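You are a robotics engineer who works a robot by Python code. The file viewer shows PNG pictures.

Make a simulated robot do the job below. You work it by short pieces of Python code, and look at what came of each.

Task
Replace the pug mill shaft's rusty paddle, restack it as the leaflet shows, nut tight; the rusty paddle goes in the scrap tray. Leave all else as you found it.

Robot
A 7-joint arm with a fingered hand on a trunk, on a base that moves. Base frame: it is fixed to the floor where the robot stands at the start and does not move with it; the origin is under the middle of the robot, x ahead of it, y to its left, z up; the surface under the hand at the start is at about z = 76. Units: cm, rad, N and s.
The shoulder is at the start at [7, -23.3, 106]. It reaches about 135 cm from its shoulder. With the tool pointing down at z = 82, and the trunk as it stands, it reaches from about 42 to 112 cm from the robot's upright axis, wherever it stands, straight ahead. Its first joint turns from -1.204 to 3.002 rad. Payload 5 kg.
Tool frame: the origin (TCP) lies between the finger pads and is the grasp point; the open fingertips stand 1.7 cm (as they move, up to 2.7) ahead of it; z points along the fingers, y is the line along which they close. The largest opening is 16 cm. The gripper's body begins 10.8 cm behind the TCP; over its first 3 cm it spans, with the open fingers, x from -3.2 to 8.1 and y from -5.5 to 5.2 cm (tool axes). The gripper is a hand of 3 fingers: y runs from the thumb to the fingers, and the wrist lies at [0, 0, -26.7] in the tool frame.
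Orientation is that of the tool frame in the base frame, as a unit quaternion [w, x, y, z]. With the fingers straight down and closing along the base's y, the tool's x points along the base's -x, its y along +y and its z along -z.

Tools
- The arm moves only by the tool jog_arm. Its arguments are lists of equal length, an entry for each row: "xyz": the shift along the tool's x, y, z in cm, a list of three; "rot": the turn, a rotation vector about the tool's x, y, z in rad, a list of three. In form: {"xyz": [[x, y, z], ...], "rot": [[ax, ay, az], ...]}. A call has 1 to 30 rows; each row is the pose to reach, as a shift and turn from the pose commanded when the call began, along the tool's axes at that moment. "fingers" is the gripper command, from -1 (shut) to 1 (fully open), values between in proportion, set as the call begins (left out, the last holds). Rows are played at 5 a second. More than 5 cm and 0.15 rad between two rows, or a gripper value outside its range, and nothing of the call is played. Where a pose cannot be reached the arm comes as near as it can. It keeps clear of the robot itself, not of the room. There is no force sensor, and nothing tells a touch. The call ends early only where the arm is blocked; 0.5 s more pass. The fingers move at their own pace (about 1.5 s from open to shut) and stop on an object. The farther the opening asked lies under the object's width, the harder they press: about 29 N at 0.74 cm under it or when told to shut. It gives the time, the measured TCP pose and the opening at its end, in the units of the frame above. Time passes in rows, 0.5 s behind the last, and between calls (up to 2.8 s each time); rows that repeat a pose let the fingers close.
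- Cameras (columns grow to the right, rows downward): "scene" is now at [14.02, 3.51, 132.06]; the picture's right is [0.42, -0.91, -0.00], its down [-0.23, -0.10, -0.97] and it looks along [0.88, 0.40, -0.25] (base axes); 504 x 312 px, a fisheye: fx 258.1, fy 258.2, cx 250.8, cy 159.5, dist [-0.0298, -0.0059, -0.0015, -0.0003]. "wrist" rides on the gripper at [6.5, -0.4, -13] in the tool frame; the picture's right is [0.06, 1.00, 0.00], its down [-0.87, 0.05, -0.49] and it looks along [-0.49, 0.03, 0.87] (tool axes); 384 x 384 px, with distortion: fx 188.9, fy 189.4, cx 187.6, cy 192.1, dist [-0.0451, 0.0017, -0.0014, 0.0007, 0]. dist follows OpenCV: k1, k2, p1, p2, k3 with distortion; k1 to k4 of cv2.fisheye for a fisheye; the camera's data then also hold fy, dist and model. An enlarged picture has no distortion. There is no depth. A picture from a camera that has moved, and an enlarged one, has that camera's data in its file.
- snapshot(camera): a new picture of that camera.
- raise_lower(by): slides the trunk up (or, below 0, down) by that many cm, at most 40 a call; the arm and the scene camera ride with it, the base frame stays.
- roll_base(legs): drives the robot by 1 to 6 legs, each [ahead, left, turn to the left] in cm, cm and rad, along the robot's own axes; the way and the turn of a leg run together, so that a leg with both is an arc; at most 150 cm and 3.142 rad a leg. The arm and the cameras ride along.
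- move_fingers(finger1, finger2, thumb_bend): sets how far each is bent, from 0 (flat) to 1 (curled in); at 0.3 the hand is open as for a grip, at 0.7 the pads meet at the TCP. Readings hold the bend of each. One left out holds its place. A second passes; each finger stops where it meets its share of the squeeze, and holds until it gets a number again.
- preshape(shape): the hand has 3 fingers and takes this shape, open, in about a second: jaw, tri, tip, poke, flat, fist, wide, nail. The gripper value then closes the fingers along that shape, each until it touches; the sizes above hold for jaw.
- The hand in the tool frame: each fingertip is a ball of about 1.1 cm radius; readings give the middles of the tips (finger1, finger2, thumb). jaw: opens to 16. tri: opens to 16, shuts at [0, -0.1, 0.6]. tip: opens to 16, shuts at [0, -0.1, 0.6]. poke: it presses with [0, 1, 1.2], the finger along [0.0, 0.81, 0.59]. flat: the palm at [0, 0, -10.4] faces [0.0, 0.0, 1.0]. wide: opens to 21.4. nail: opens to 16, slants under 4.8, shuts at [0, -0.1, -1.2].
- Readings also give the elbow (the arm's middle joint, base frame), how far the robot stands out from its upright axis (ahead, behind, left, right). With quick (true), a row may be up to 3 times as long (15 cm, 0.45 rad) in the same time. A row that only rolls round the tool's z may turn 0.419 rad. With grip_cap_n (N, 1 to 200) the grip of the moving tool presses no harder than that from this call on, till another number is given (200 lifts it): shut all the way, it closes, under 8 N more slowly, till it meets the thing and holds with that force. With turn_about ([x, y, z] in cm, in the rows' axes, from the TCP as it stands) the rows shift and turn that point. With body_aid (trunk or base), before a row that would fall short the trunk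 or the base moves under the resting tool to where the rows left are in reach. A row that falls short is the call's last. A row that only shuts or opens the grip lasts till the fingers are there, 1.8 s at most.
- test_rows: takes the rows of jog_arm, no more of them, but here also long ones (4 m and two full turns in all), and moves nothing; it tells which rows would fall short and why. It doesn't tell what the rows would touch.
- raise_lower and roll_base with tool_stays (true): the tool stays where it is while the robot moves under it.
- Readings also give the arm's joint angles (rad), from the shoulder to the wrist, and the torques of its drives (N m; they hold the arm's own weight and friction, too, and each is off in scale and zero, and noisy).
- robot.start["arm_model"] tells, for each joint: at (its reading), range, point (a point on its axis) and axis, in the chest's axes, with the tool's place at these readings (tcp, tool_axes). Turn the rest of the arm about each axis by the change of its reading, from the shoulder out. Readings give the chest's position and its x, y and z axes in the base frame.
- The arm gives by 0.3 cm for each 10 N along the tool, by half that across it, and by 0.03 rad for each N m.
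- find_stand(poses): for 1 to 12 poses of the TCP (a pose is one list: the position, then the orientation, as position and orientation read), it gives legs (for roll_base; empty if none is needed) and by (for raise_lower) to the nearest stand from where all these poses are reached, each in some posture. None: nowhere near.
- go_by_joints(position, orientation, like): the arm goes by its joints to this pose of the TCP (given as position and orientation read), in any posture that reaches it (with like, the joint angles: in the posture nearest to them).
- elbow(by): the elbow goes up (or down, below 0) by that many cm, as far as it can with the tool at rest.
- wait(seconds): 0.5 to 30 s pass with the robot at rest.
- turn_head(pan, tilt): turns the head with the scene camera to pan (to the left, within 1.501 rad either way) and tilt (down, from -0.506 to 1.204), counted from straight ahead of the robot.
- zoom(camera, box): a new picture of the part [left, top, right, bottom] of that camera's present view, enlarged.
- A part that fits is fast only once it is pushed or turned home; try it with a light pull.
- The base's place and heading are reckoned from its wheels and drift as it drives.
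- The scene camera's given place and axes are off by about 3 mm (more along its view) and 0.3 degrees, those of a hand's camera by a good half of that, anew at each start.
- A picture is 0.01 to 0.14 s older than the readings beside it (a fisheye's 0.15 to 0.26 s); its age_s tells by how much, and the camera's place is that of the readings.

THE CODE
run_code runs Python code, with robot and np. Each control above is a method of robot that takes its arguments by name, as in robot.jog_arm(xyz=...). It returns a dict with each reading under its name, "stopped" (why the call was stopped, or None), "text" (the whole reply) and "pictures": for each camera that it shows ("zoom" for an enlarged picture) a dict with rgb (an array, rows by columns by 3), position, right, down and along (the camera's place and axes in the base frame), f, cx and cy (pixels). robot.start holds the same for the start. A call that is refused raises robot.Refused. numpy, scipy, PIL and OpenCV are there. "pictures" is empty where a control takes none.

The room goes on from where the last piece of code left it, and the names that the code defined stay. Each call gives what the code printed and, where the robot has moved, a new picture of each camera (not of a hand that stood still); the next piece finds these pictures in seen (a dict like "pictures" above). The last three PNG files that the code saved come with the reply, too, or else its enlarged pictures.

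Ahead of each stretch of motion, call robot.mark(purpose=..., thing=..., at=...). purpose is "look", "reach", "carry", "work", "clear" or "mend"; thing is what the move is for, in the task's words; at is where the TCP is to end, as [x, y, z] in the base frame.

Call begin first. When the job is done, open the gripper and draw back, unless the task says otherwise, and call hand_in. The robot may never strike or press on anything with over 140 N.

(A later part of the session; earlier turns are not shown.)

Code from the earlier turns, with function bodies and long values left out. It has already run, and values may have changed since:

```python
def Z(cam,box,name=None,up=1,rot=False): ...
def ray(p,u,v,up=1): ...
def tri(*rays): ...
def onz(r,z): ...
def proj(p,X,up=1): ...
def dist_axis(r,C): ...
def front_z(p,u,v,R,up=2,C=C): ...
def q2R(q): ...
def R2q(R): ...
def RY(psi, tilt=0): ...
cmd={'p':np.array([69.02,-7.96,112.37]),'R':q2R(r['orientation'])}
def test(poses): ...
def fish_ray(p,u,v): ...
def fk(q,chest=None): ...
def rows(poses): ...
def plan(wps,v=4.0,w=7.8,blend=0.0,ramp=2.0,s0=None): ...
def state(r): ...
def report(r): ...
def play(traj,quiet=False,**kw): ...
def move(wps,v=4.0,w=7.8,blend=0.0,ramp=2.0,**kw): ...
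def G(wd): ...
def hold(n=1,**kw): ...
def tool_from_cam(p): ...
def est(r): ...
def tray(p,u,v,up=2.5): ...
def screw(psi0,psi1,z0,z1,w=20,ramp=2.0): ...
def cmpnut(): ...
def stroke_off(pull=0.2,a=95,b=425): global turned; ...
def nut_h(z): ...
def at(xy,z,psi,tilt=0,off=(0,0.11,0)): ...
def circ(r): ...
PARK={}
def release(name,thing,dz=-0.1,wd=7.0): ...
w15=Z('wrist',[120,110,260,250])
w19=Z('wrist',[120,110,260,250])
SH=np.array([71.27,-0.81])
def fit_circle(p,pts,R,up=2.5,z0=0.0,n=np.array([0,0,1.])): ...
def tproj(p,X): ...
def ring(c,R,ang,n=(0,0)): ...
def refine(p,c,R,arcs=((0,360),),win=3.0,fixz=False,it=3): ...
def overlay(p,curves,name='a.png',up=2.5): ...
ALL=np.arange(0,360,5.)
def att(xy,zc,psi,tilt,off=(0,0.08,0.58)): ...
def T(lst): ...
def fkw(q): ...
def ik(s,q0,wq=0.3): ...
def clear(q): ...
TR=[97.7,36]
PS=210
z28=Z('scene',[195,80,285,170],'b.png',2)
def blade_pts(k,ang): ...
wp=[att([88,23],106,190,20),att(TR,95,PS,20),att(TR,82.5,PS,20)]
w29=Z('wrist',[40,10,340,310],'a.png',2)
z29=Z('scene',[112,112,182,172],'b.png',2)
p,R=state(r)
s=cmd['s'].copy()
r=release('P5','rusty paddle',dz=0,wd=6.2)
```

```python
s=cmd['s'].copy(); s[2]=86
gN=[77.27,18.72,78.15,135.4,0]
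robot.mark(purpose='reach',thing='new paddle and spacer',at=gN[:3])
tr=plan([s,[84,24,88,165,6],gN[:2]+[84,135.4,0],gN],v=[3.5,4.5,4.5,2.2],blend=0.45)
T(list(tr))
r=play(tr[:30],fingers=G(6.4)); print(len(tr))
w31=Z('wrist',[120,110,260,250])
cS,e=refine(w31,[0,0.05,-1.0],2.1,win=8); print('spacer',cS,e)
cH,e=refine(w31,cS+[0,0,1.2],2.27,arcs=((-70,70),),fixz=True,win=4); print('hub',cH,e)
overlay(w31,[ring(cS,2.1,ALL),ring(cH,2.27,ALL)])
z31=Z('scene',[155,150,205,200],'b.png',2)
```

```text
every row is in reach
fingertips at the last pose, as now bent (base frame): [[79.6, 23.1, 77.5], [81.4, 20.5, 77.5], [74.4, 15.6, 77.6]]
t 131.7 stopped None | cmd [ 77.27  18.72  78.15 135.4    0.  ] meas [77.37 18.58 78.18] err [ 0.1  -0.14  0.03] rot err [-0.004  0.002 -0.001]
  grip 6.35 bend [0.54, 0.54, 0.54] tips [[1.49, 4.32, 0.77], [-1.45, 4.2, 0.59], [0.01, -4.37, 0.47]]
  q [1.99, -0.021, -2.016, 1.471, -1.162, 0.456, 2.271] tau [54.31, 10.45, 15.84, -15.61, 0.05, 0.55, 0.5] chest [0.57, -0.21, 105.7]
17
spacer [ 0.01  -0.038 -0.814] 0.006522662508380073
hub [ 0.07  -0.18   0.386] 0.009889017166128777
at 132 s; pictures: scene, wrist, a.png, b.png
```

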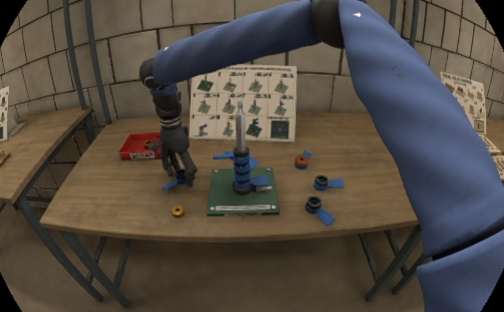

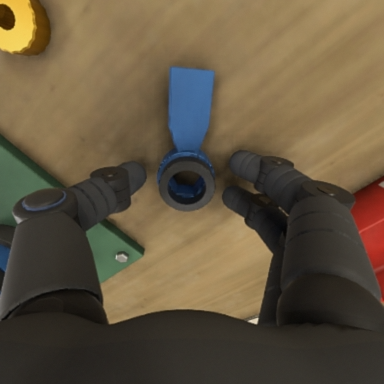

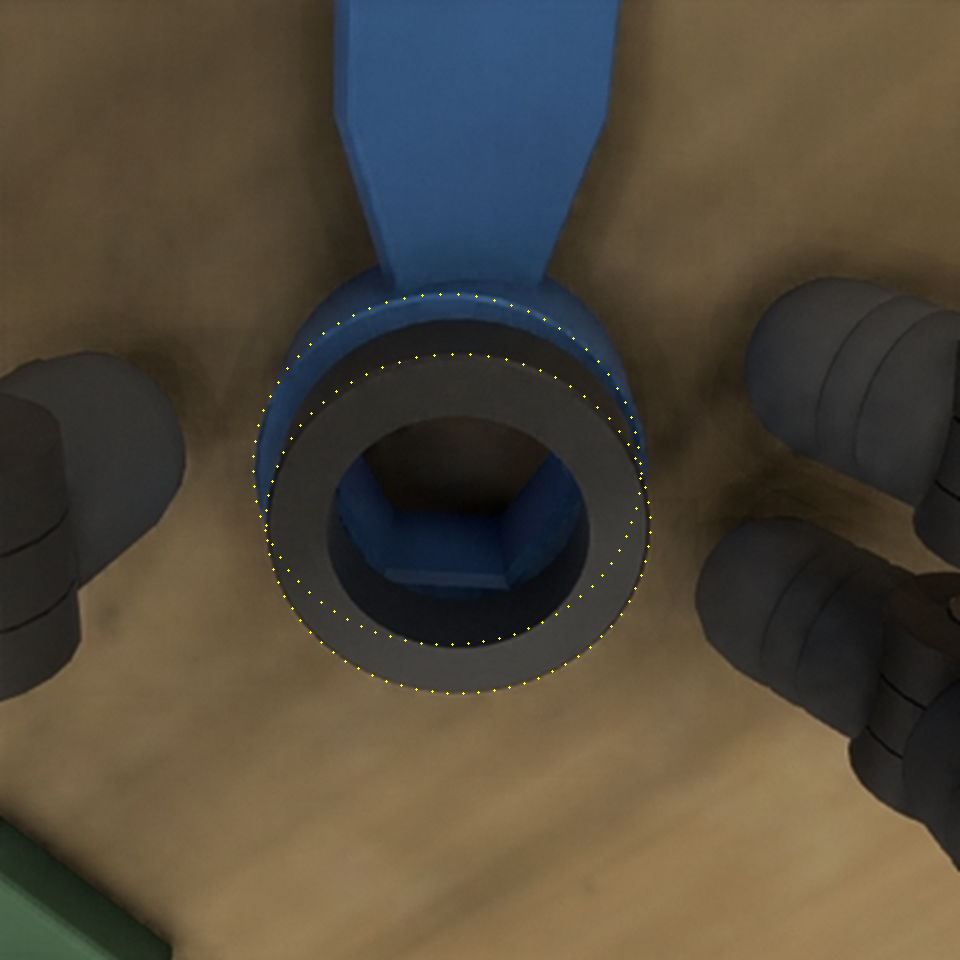

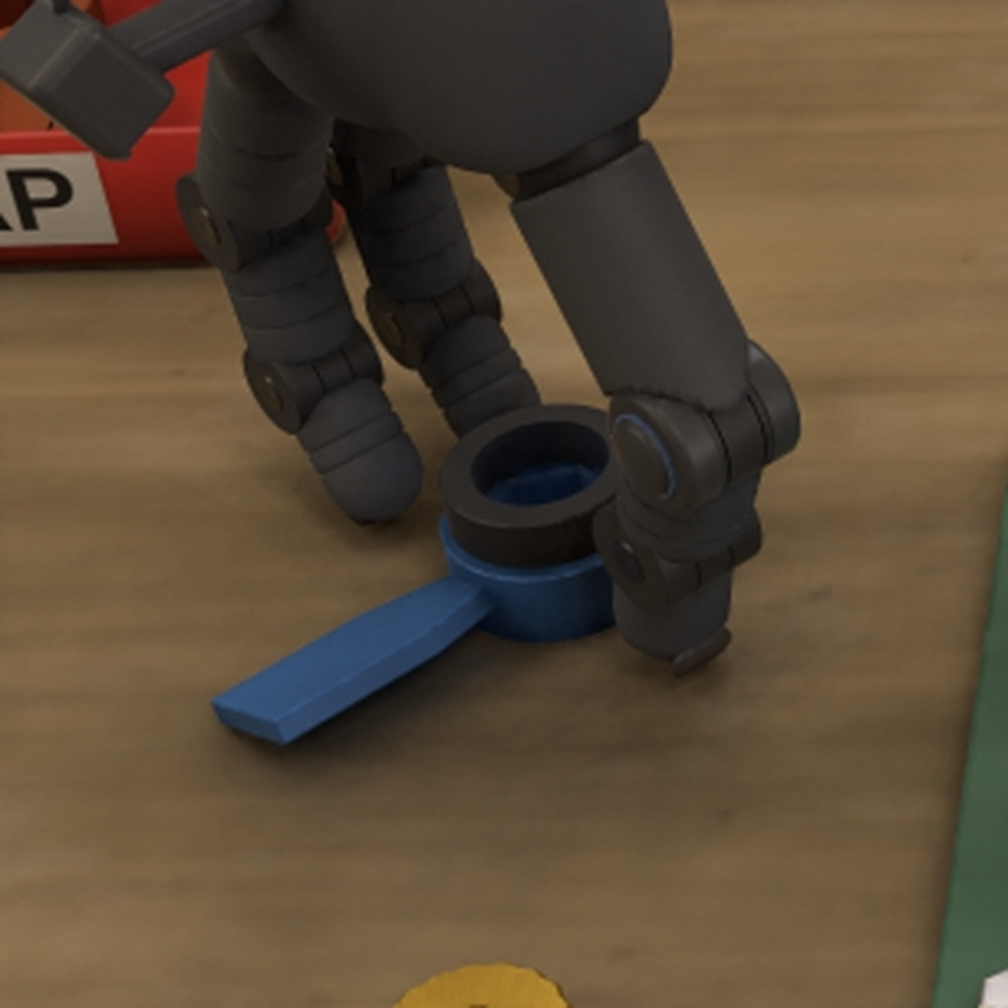

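```python
s=cmd['s'].copy(); s[:3]+=RY(135.4).apply([0.03,-0.17,0.2])
play([s],quiet=True)
r=play([s],fingers=-1,grip_cap_n=15); print(circ(r))
def look_held(name='a.png',top=2.1,h=1.2,z0=-1.0):
    w=Z('wrist',[120,110,260,250])
    cS,e=refine(w,[0,0.05,z0],top,win=8); cS,e=refine(w,cS,top,win=3)
    cH,e2=refine(w,cS+[0,0,h],2.27,arcs=((-70,70),),fixz=True,win=4)
    print('top ring',cS,round(e,3),'hub',cH,round(e2,3))
    overlay(w,[ring(cS,top,ALL),ring(cH,2.27,ALL)],name); return w,cS,cH
w32,cS,cH=look_held()
wb=Z('wrist',[150,50,230,130],'b.png',2.5)
for nm,ww in (('S7',w15),('S6',w19)):
    c,e=refine(ww,[0,0.05,-1.1],2.1,arcs=((-130,130),),win=8); print(nm,c,e)
```

```text
t 134.0 stopped None | cmd [ 77.129  18.62   77.95  135.4     0.   ] meas [77.2  18.51 77.87] err [ 0.071 -0.11  -0.08 ] rot err [-0.002  0.001 -0.001]
  grip 3.75 bend [0.61, 0.6, 0.61] tips [[1.48, 2.93, 0.6], [-1.49, 3.07, 0.62], [0.0, -3.09, 0.53]]
  q [1.986, -0.017, -2.016, 1.478, -1.161, 0.45, 2.274] tau [55.06, 10.41, 17.16, -14.97, 0.33, 0.18, 0.54] chest [0.56, -0.22, 105.7]
(array([-0.14 ,  0.136]), np.float64(3.2293778882118342))
top ring [-0.06   0.233 -0.993] 0.012 hub [0.044 0.133 0.207] 0.009
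S7 [ 0.004 -0.002 -0.953] 0.01139645179944937
S6 [ 0.251  0.071 -1.132] 0.019340239982809315
at 134 s; pictures: scene, wrist, a.png, b.png
```

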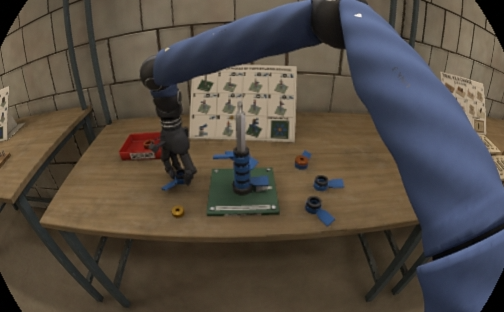

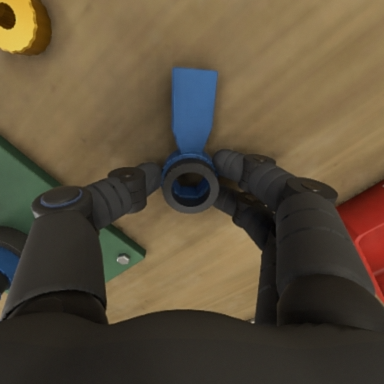

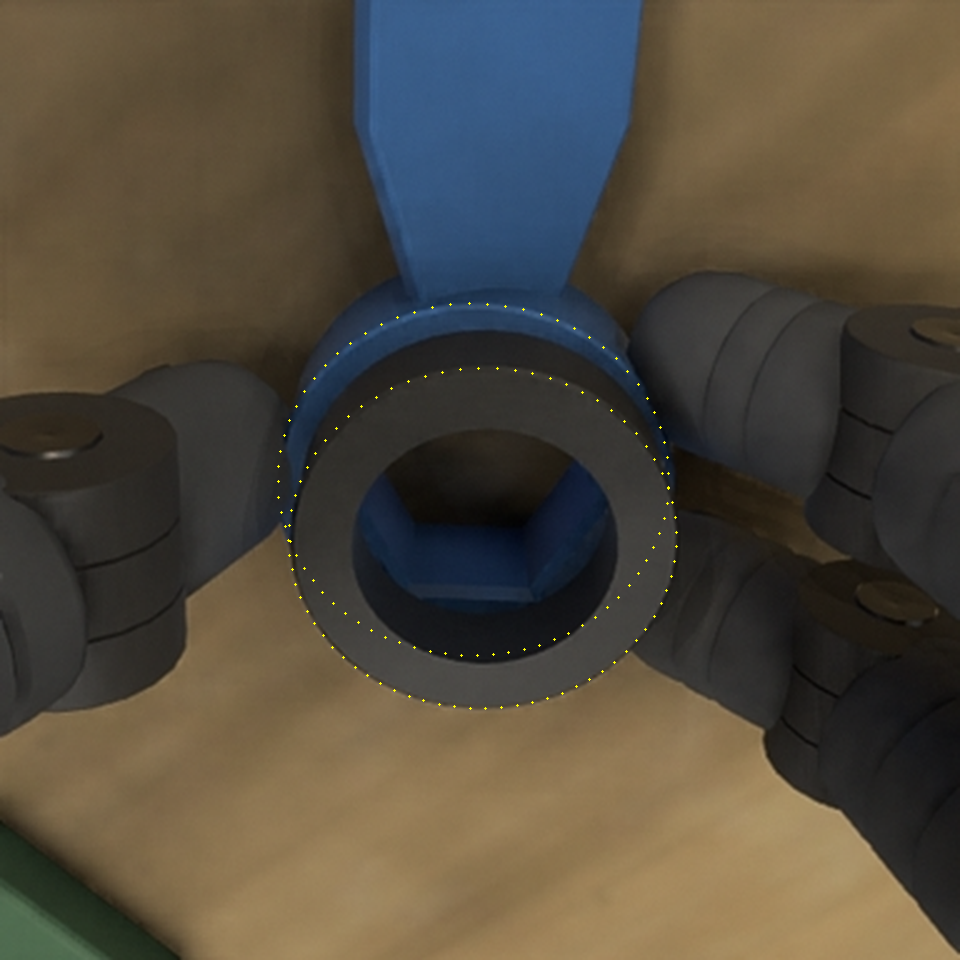

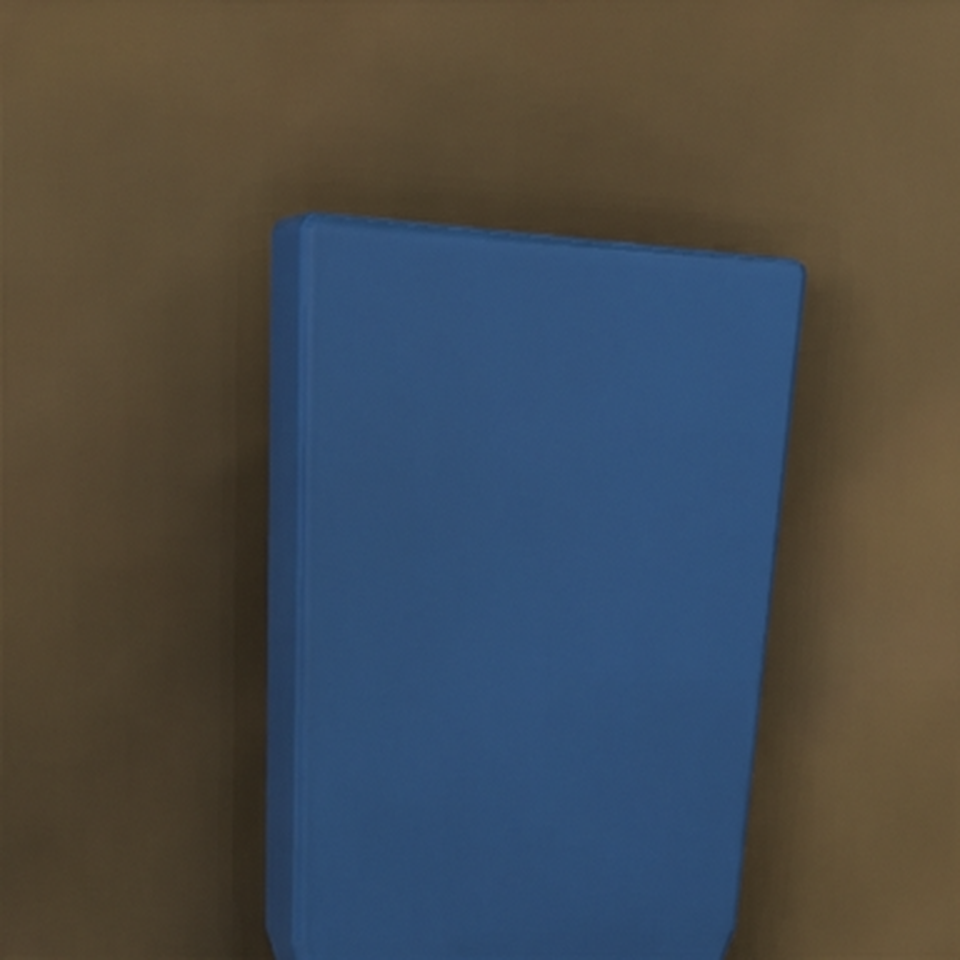

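```python
off=(0.04,0.13,0)
robot.mark(purpose='carry',thing='new paddle and spacer',at=at(SH,94.1,148.7,off=off)[:3])
s=cmd['s'].copy(); s[2]=95; s[3]=140
g=at(SH,103.9,148.7,off=off)
tr=plan([s,[76,14,109,145,0],g[:2]+[109,148.7,0],g[:2]+[107,148.7,0],g],v=[4,4,3.5,2,1.5],blend=0.4,ramp=2.5); print(tr[-8:])
r=play(tr); print(circ(r))
w33,cS,cH=look_held()
def stud(w,z0,**k):
    c,e=refine(w,[0,0.05,z0],0.5,win=10,fixz=True); c,e=refine(w,c,0.5,win=3,fixz=True); return c,e
z33=Z('scene',[215,80,265,130],'b.png',2)
```

```text
[[ 73.7     6.785 109.    146.787   0.   ]
 [ 72.693   3.625 109.    147.569   0.   ]
 [ 71.717   0.565 108.94  148.327   0.   ]
 [ 71.255  -0.883 107.925 148.685   0.   ]
 [ 71.237  -0.942 106.301 148.7     0.   ]
 [ 71.237  -0.942 104.978 148.7     0.   ]
 [ 71.237  -0.942 104.169 148.7     0.   ]
 [ 71.237  -0.942 103.9   148.7     0.   ]]
t 138.2 stopped None | cmd [ 71.237  -0.942 103.9   148.7     0.   ] meas [ 71.36  -0.92 103.8 ] err [ 0.123  0.022 -0.1  ] rot err [-0.003  0.003 -0.   ]
  grip 3.61 bend [0.61, 0.6, 0.61] tips [[1.48, 2.93, 0.6], [-1.49, 3.07, 0.62], [-0.07, -2.9, 0.5]]
  q [2.442, 0.278, -2.107, 1.751, -1.178, 0.771, 1.944] tau [45.94, 3.92, 15.45, -18.94, 0.15, 0.29, 0.47] chest [0.58, -0.3, 105.88]
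(array([-0.135,  0.238]), np.float64(3.139051567993656))
top ring [ 0.015  0.281 -1.083] 0.012 hub [0.117 0.183 0.117] 0.01
at 138 s; pictures: scene, wrist, a.png, b.png
```

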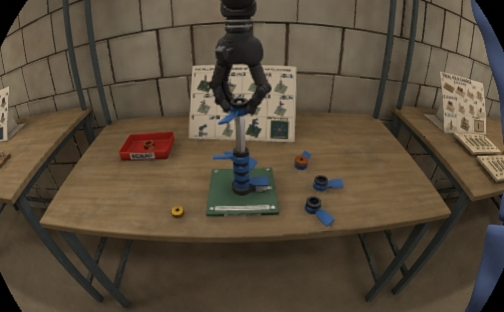

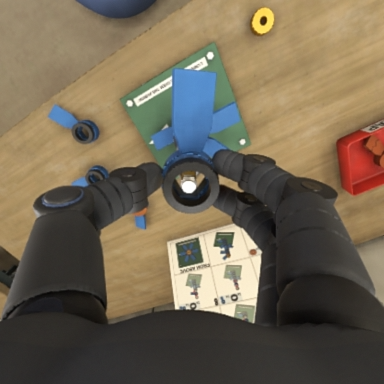

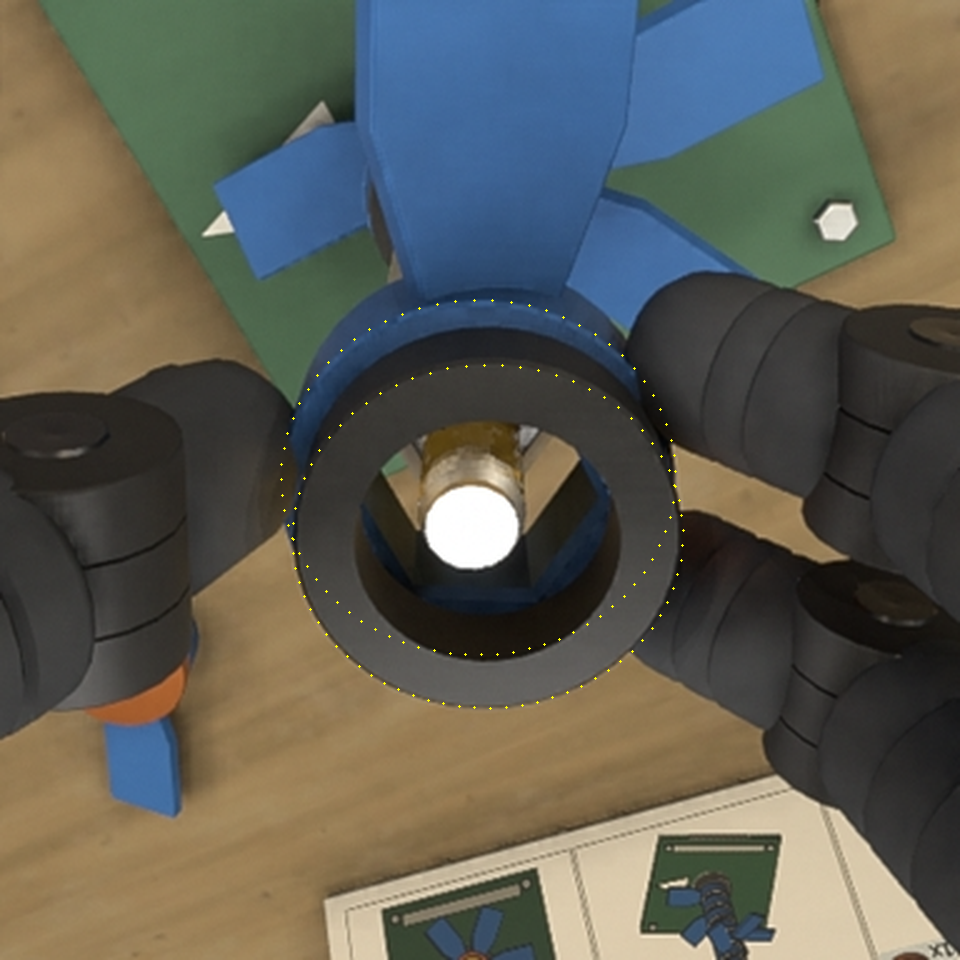

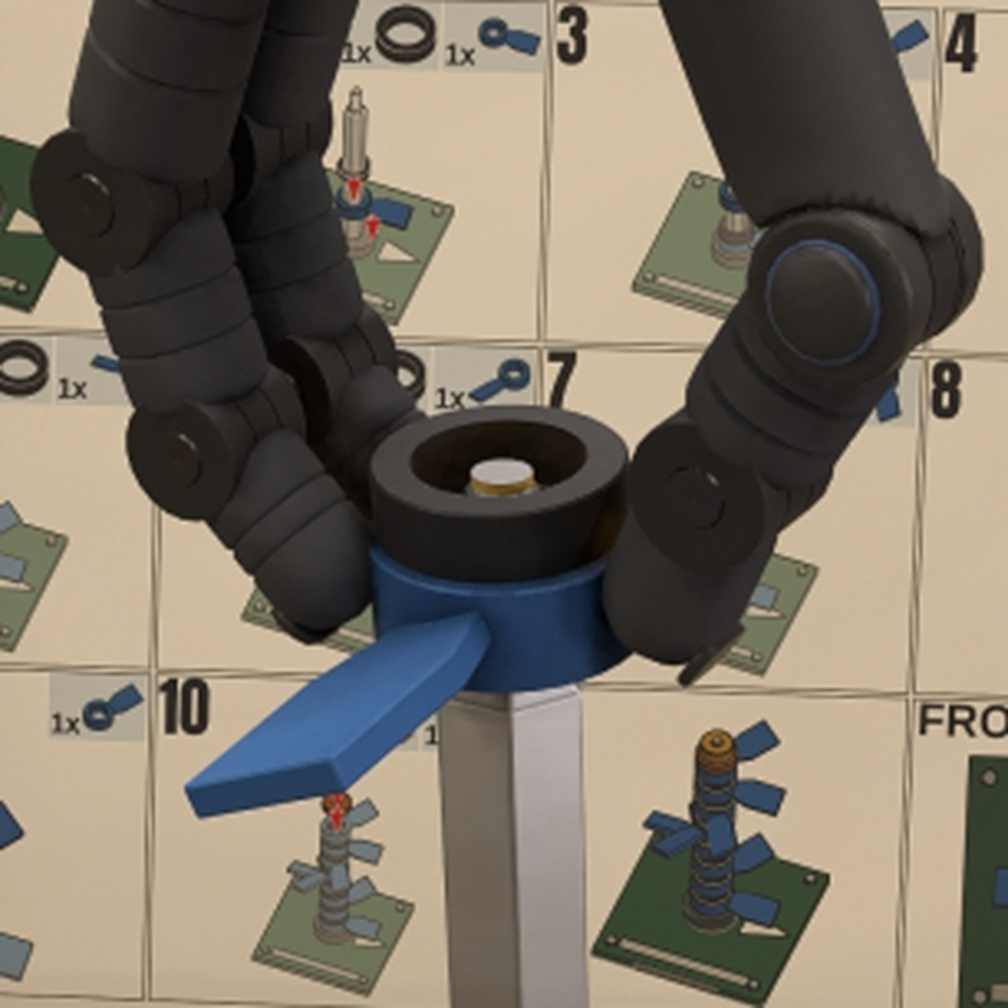

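```python
cs=onz(tray(w33,471,527),-0.82); print('stud',cs)
s=cmd['s'].copy(); s[:3]+=RY(148.7).apply([cs[0]-0.07,cs[1]-0.2,0]); s1_=s.copy(); s1_[2]=103.2; s[2]=100
r=move([s1_,s],v=0.9,ramp=1); print(circ(r))
w34,cS,cH=look_held()
z34=Z('scene',[210,90,270,150],'b.png',2)
```

```text
stud [ 0.131  0.1   -0.82 ]
t 139.8 stopped None | cmd [ 71.132  -0.996 100.    148.7     0.   ] meas [ 71.22  -0.9  100.1 ] err [0.088 0.096 0.1  ] rot err [-0.     0.006 -0.003]
  grip 3.6 bend [0.61, 0.6, 0.61] tips [[1.48, 2.93, 0.6], [-1.49, 3.07, 0.62], [-0.07, -2.9, 0.5]]
  q [2.391, 0.291, -2.098, 1.787, -1.159, 0.71, 1.981] tau [46.54, 4.51, 13.15, -19.71, -0.17, -1.12, 0.4] chest [0.54, -0.28, 105.88]
(array([-0.135,  0.238]), np.float64(3.139051567993656))
top ring [ 0.09   0.192 -1.045] 0.015 hub [0.082 0.204 0.155] 0.016
at 140 s; pictures: scene, wrist, a.png, b.png
```

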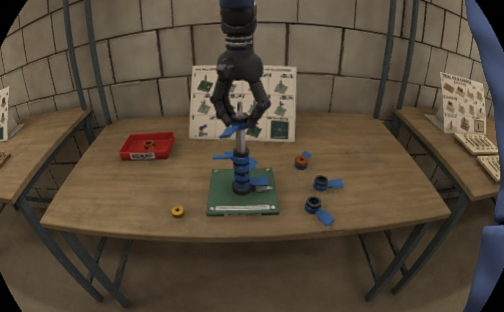

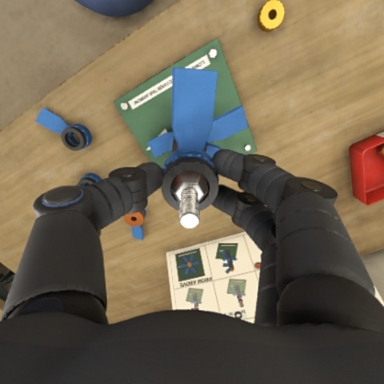

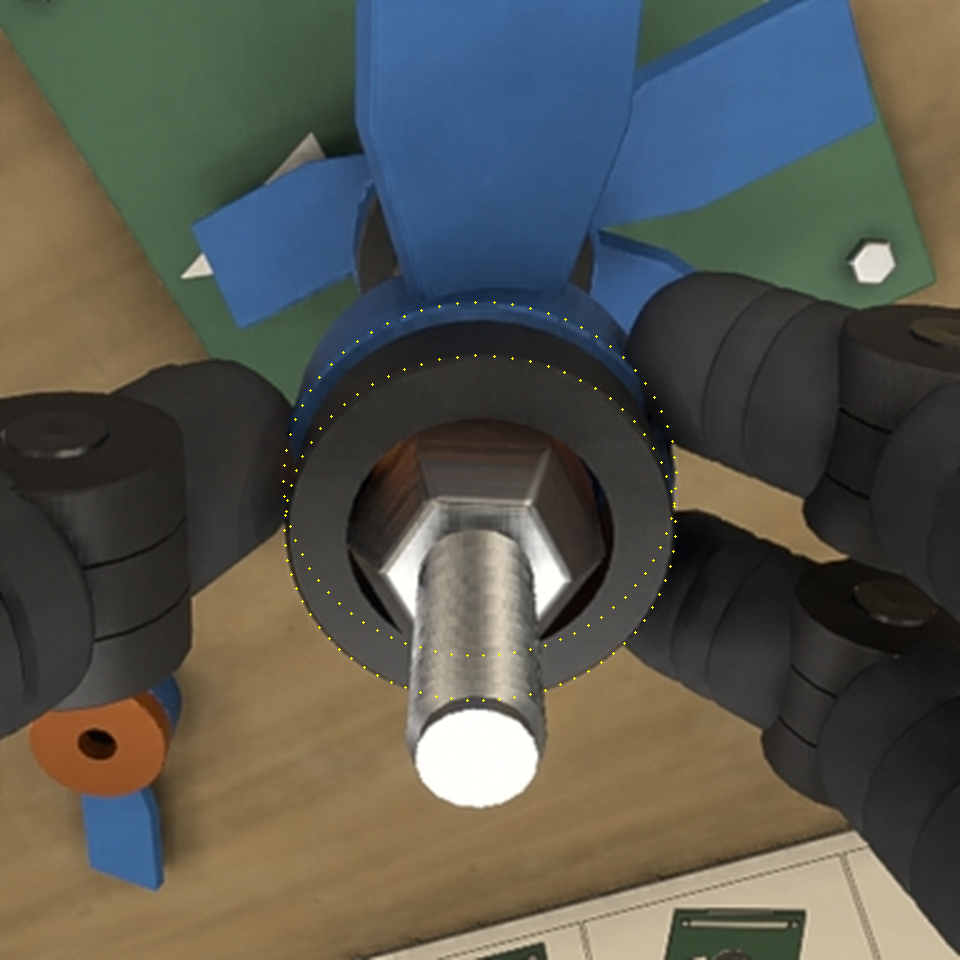

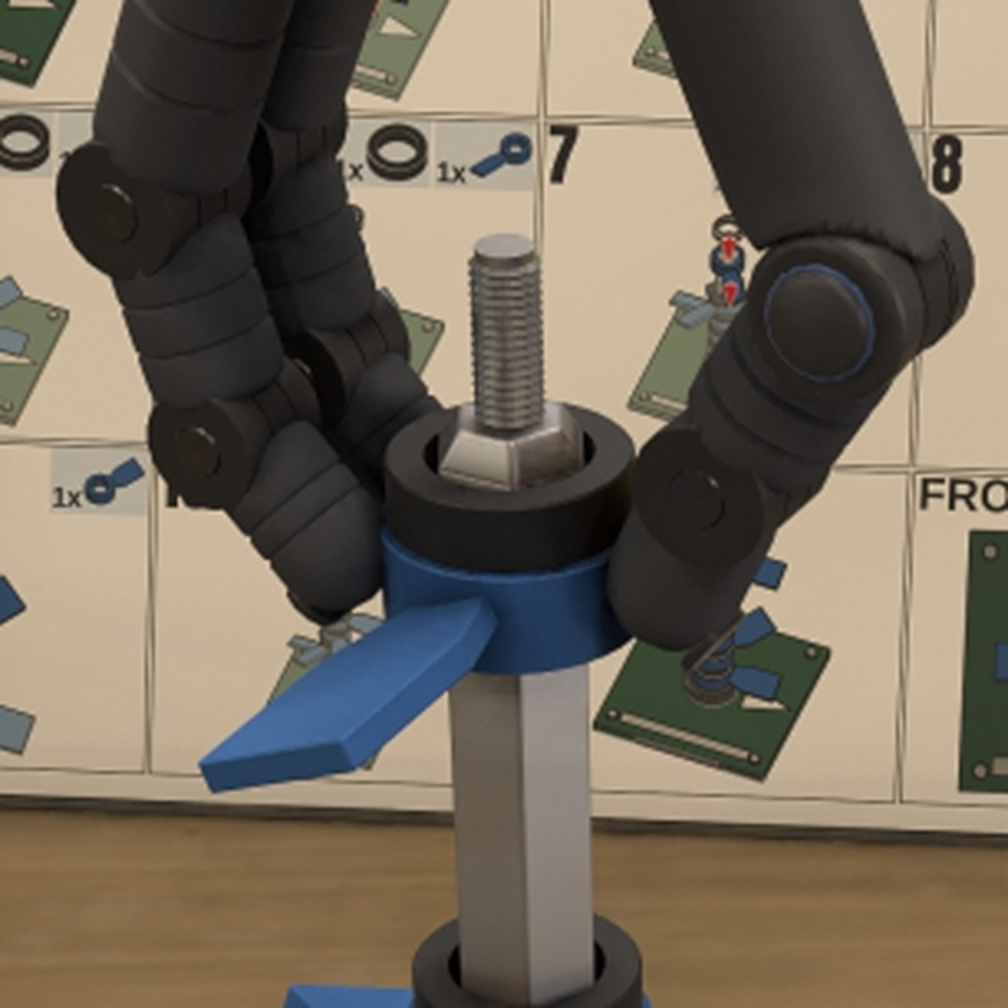

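```python
s=cmd['s'].copy(); s[0]+=0.07; s[1]+=0.05; s[2]=94.05
r=move([s],v=1.5,ramp=1.5)
z35=Z('scene',[210,105,270,165],'a.png',2)
r=release('N','new paddle and spacer',dz=0,wd=7.0)
z36=Z('scene',[210,105,270,165],'b.png',2)
```

```text
t 141.3 stopped None | cmd [ 71.202  -0.946  94.05  148.7     0.   ] meas [71.12 -0.98 93.87] err [-0.082 -0.034 -0.18 ] rot err [-0.001  0.004 -0.003]
  grip 3.58 bend [0.61, 0.6, 0.61] tips [[1.48, 2.93, 0.6], [-1.49, 3.07, 0.62], [-0.07, -2.9, 0.5]]
  q [2.32, 0.3, -2.101, 1.836, -1.119, 0.614, 2.03] tau [49.31, 4.33, 15.97, -17.42, -0.17, -0.04, 0.42] chest [0.61, -0.31, 105.87]
at 143 s; pictures: scene, wrist, a.png, b.png
```

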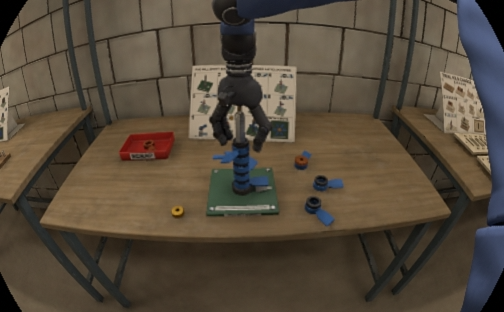

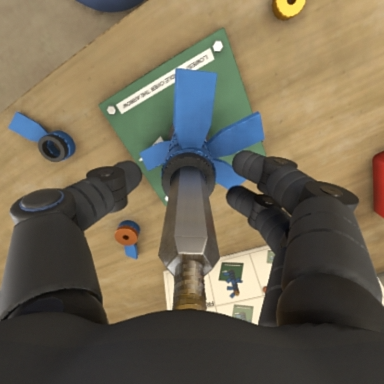

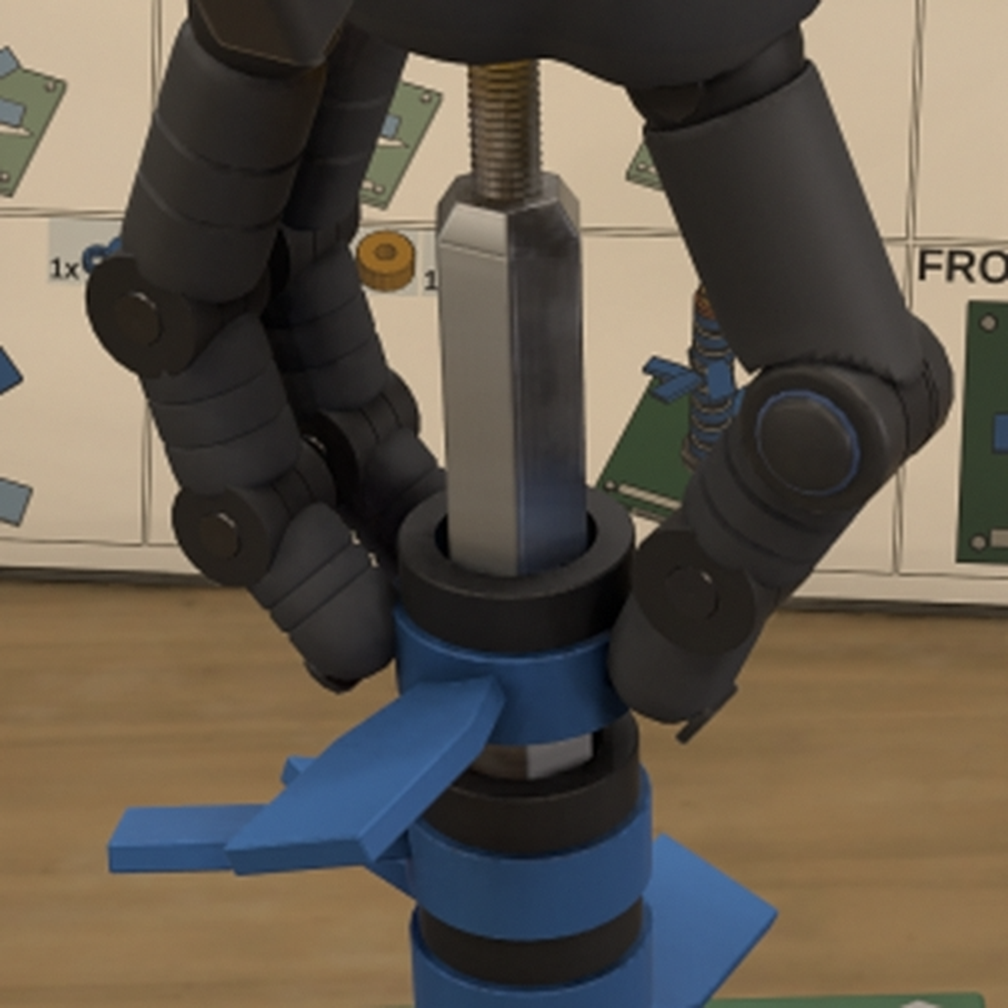

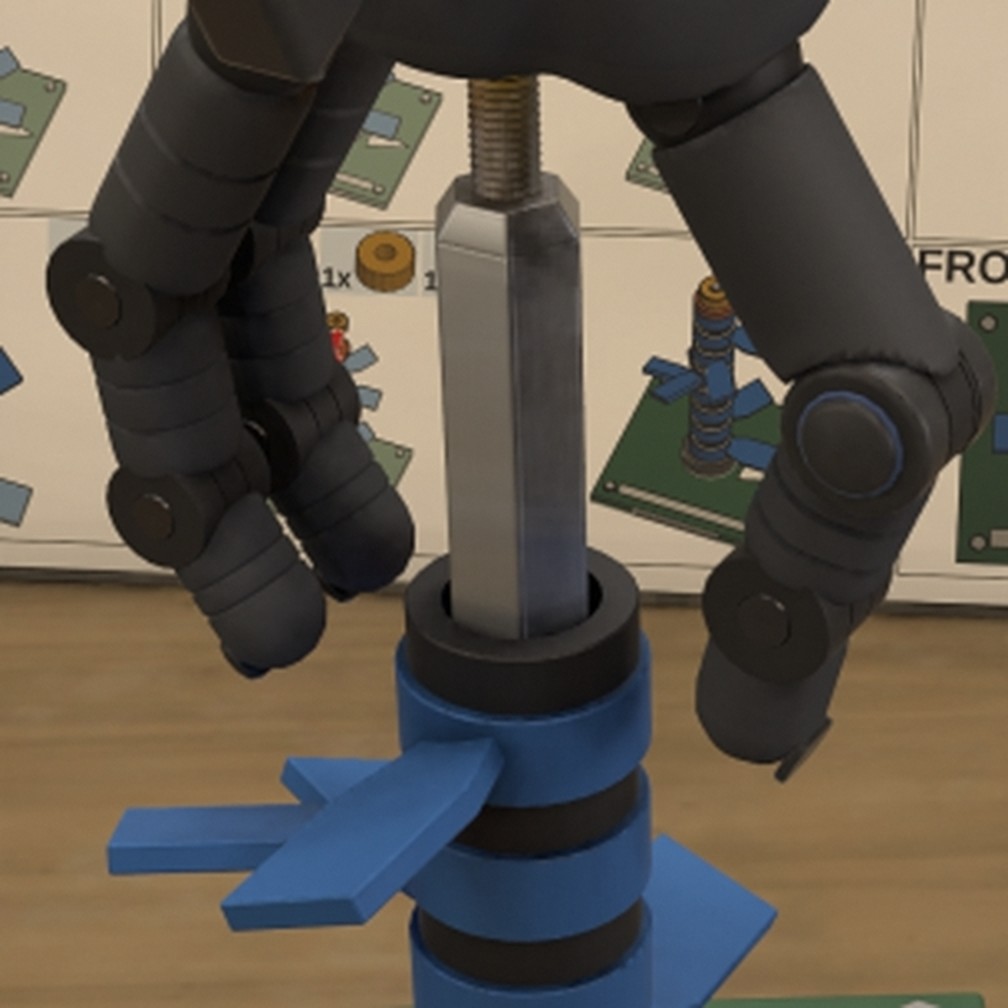

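```python
def go_pick(name,thing,via,dz=0.1):
    g=PARK[name].copy(); g[2]+=dz
    s=cmd['s'].copy(); s[2]=108.8
    robot.mark(purpose='reach',thing=thing,at=[float(x) for x in g[:3]])
    a=g.copy(); a[2]=95; a[3]=g[3]+0.2*(s[3]-g[3]); b=g.copy(); b[2]=82
    tr=plan([s,list(via)+[107.5,(s[3]*0.6+g[3]*0.4),0],a,b,g],v=[3.5,4.5,4.5,4.5,2.0],blend=0.4)
    return play(tr)
r=go_pick('P6','sixth paddle and spacer',[65,-16])
w37,cS,cH=look_held()
```

```text
t 146.7 stopped None | cmd [ 63.   -20.5   77.85 208.7    0.  ] meas [ 63.07 -20.52  77.89] err [ 0.07 -0.02  0.04] rot err [-0.002 -0.    -0.002]
  grip 6.99 bend [0.53, 0.53, 0.53] tips [[1.49, 4.56, 0.62], [-1.52, 4.5, 0.58], [0.03, -4.74, 0.48]]
  q [2.197, 0.667, -2.217, 2.173, -1.121, 0.265, 0.911] tau [41.64, -7.78, 15.93, -12.24, 0.19, 0.46, 0.31] chest [0.42, -0.39, 105.95]
top ring [ 0.349 -0.123 -1.046] 0.006 hub [ 0.306 -0.113  0.154] 0.007
at 147 s; pictures: scene, wrist, a.png
```

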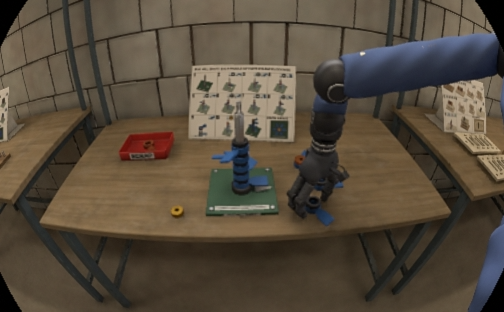

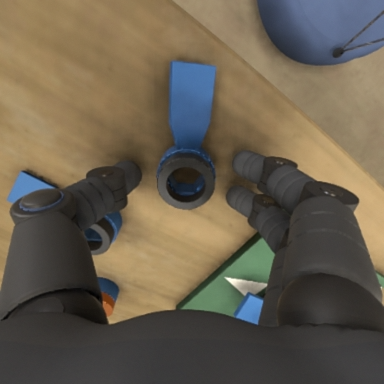

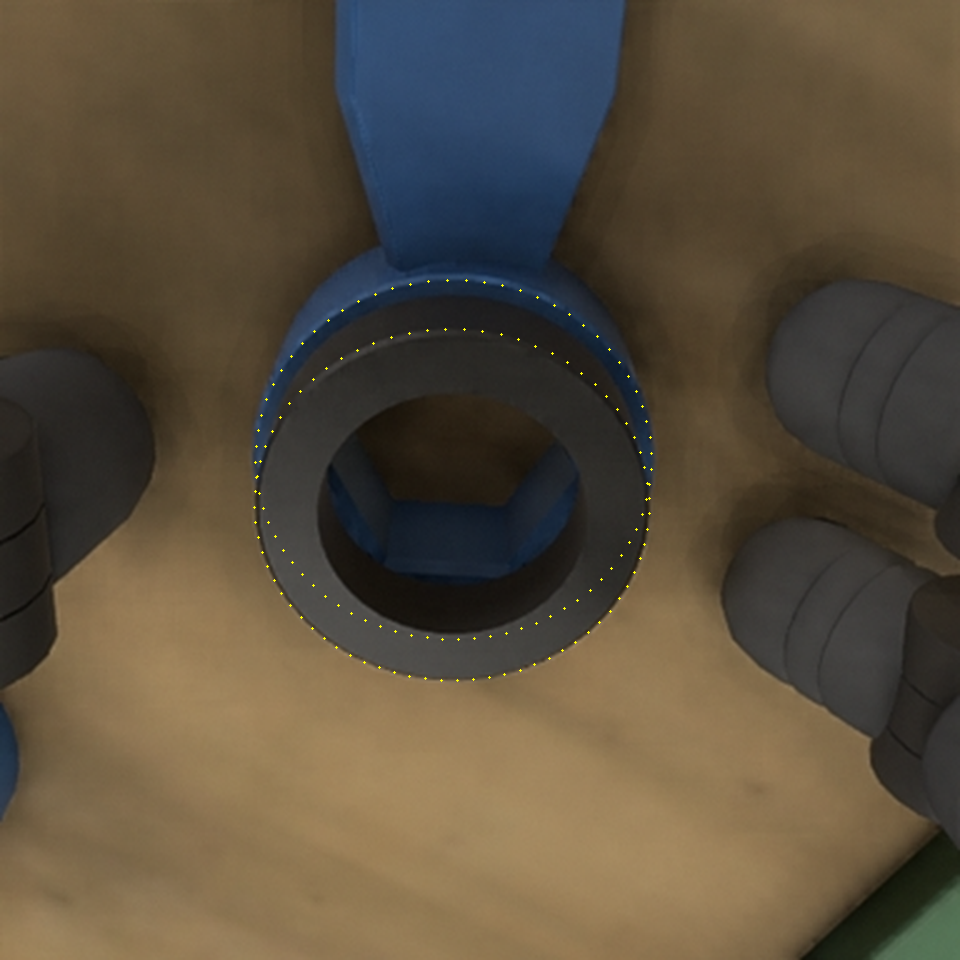

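```python
def grab(cH,cap=15,want=(0.07,0.06)):
    s=cmd['s'].copy(); s[:3]+=RY(s[3]).apply([cH[0]-want[0],cH[1]-want[1],0])
    r=play([s,s,s,s,s],fingers=-1,grip_cap_n=cap); print(circ(r)); return r
r=grab(cH)
if r['grip_width']>4.2: r=play([cmd['s']])
w38,cS,cH=look_held('c.png')
```

```text
t 148.1 stopped None | cmd [ 62.876 -20.764  77.85  208.7     0.   ] meas [ 63.09 -20.83  78.04] err [ 0.214 -0.066  0.19 ] rot err [-0.004  0.001 -0.006]
  grip 3.59 bend [0.6, 0.6, 0.61] tips [[1.58, 3.09, 0.7], [-1.55, 3.14, 0.71], [-0.03, -3.08, 0.51]]
  q [2.199, 0.674, -2.218, 2.176, -1.124, 0.265, 0.906] tau [42.45, -8.93, 14.99, -12.07, -0.23, 0.22, 0.51] chest [0.42, -0.41, 105.95]
(array([-0.031,  0.215]), np.float64(3.295401293415702))
top ring [ 0.115  0.187 -0.994] 0.007 hub [0.07  0.2   0.206] 0.006
at 148 s; pictures: scene, wrist, c.png
```

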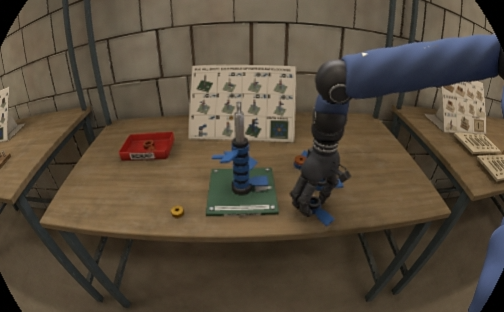

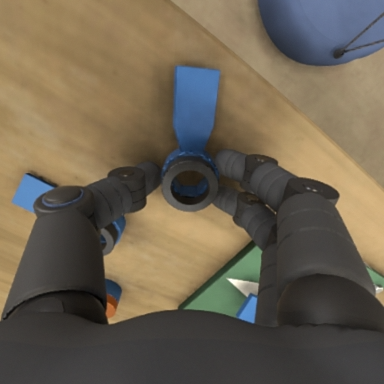

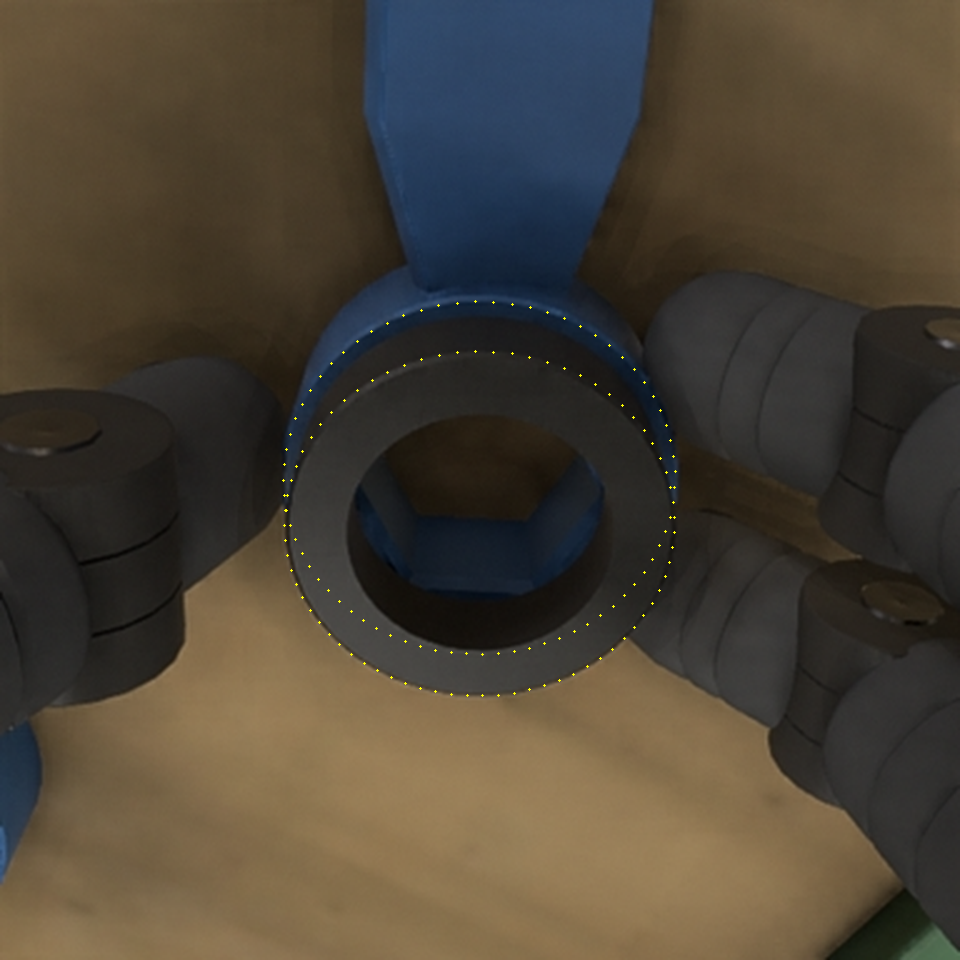

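```python
def to_shaft(psi,thing,via,zend,zstop=103.9,off=(0.07,0.17,0)):
    g=at(SH,zstop,psi,off=off)
    robot.mark(purpose='carry',thing=thing,at=[float(g[0]),float(g[1]),zend])
    s=cmd['s'].copy(); s[2]=95
    tr=plan([s,list(via)+[109,psi,0],g[:2]+[109,psi,0],g[:2]+[107.2,psi,0],g],v=[4,4,3.5,2,1.5],blend=0.4,ramp=2.5)
    r=play(tr); print(circ(r)); return r
r=to_shaft(208.5,'sixth paddle and spacer',[65,-16],95.8)
w39,cS,cH=look_held()
z39=Z('scene',[215,80,265,130],'b.png',2)
```

```text
t 152.2 stopped None | cmd [ 71.413  -0.926 103.9   208.5     0.   ] meas [ 71.53  -1.06 104.01] err [ 0.117 -0.134  0.11 ] rot err [ 0.  0. -0.]
  grip 3.5 bend [0.6, 0.6, 0.62] tips [[1.46, 3.08, 0.66], [-1.49, 3.02, 0.67], [0.02, -2.78, 0.46]]
  q [2.433, 0.284, -2.089, 1.749, -1.199, 0.759, 0.892] tau [46.73, 3.91, 16.08, -18.87, 0.15, 0.56, 0.32] chest [0.42, -0.29, 105.99]
(array([0.04 , 0.322]), np.float64(3.1019616572924886))
top ring [ 0.133  0.264 -1.054] 0.013 hub [0.14  0.314 0.146] 0.018
at 152 s; pictures: scene, wrist, a.png, b.png
```

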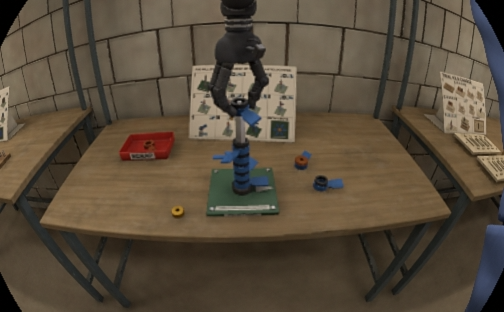

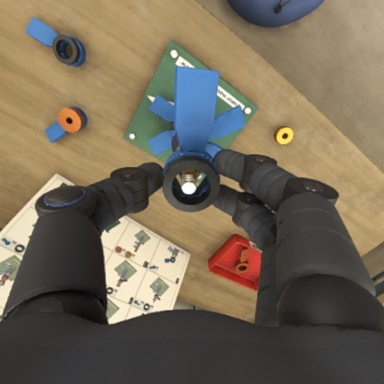

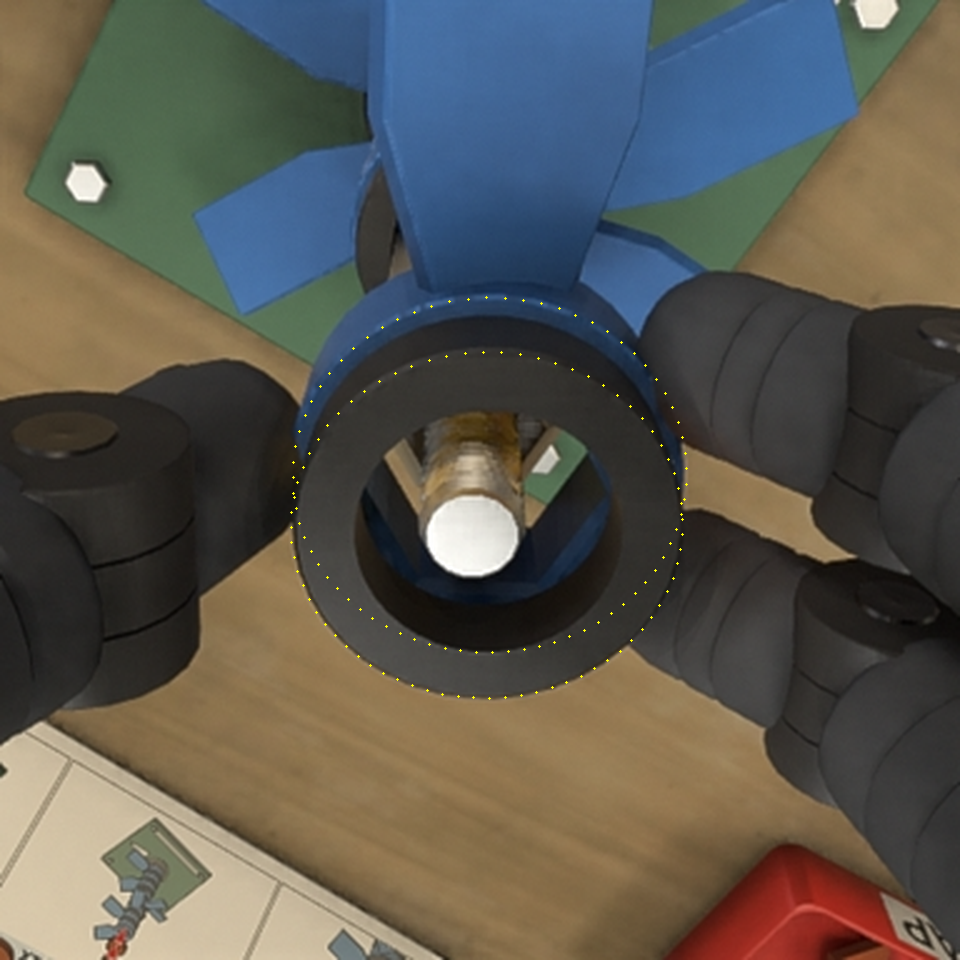

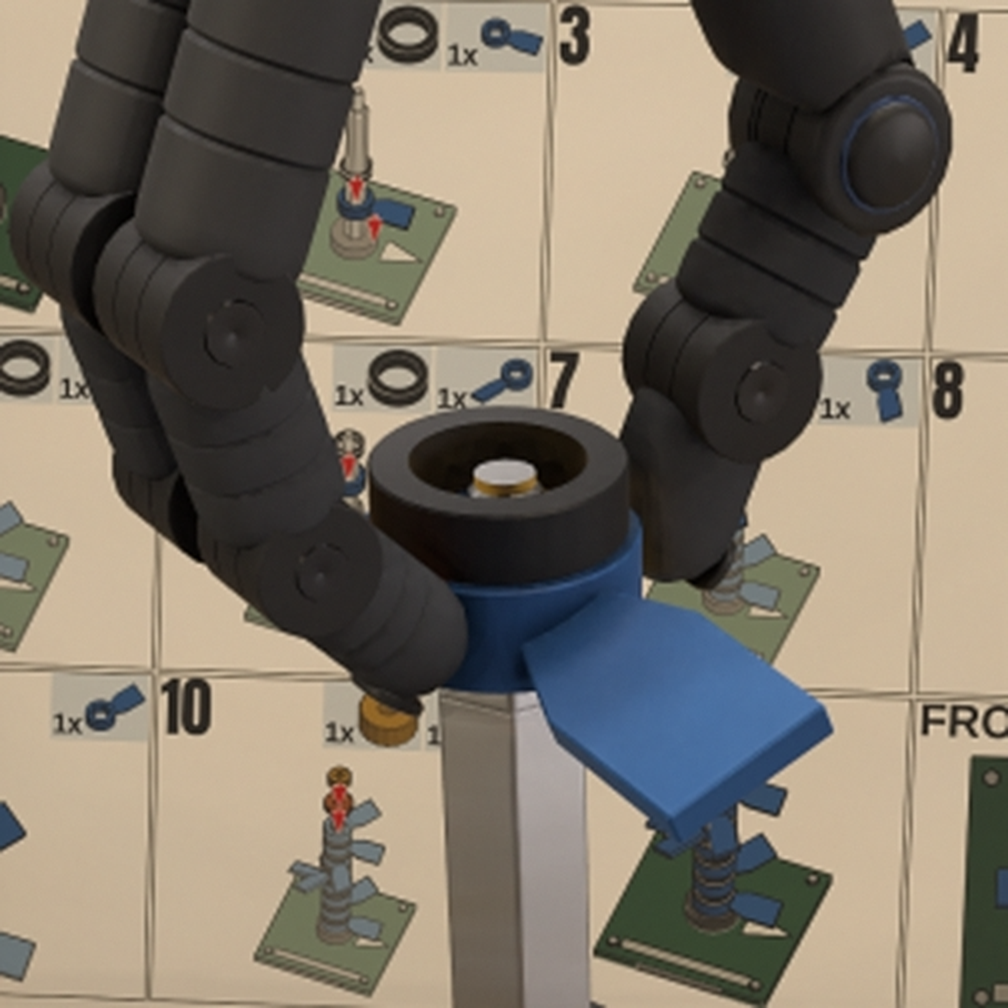

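```python
def slide(cs,cH,zend,k=0.85):
    s=cmd['s'].copy(); s[:3]+=RY(s[3]).apply([k*(cs[0]-cH[0]),k*(cs[1]-cH[1]),0])
    a=s.copy(); a[2]-=0.6; b=s.copy(); b[2]=min(101.5,s[2]-1); c=s.copy(); c[2]=zend+0.8; d=s.copy(); d[2]=zend
    r=move([a,b,c,d],v=[0.8,0.9,1.6,0.7],ramp=1); print(circ(r)); return r
cs=onz(tray(w39,472,535),-0.72); print('stud',cs)
r=slide(cs,(cS+cH)/2,95.8)
z40=Z('scene',[210,105,270,165],'b.png',2)
w40=Z('wrist',[120,110,260,250],'a.png',2)
```

```text
stud [-0.021  0.121 -0.72 ]
t 154.2 stopped None | cmd [ 71.598  -0.988  95.8   208.5     0.   ] meas [71.5  -1.15 95.85] err [-0.098 -0.162  0.05 ] rot err [-0.002  0.001  0.002]
  grip 3.5 bend [0.6, 0.6, 0.62] tips [[1.53, 2.98, 0.59], [-1.49, 3.02, 0.67], [0.02, -2.78, 0.46]]
  q [2.34, 0.297, -2.101, 1.813, -1.133, 0.642, 0.962] tau [47.74, 2.76, 16.71, -19.27, 1.52, -0.68, 0.46] chest [0.38, -0.31, 105.85]
(array([-0.016,  0.307]), np.float64(3.0874810879473253))
at 154 s; pictures: scene, wrist, b.png, a.png
```

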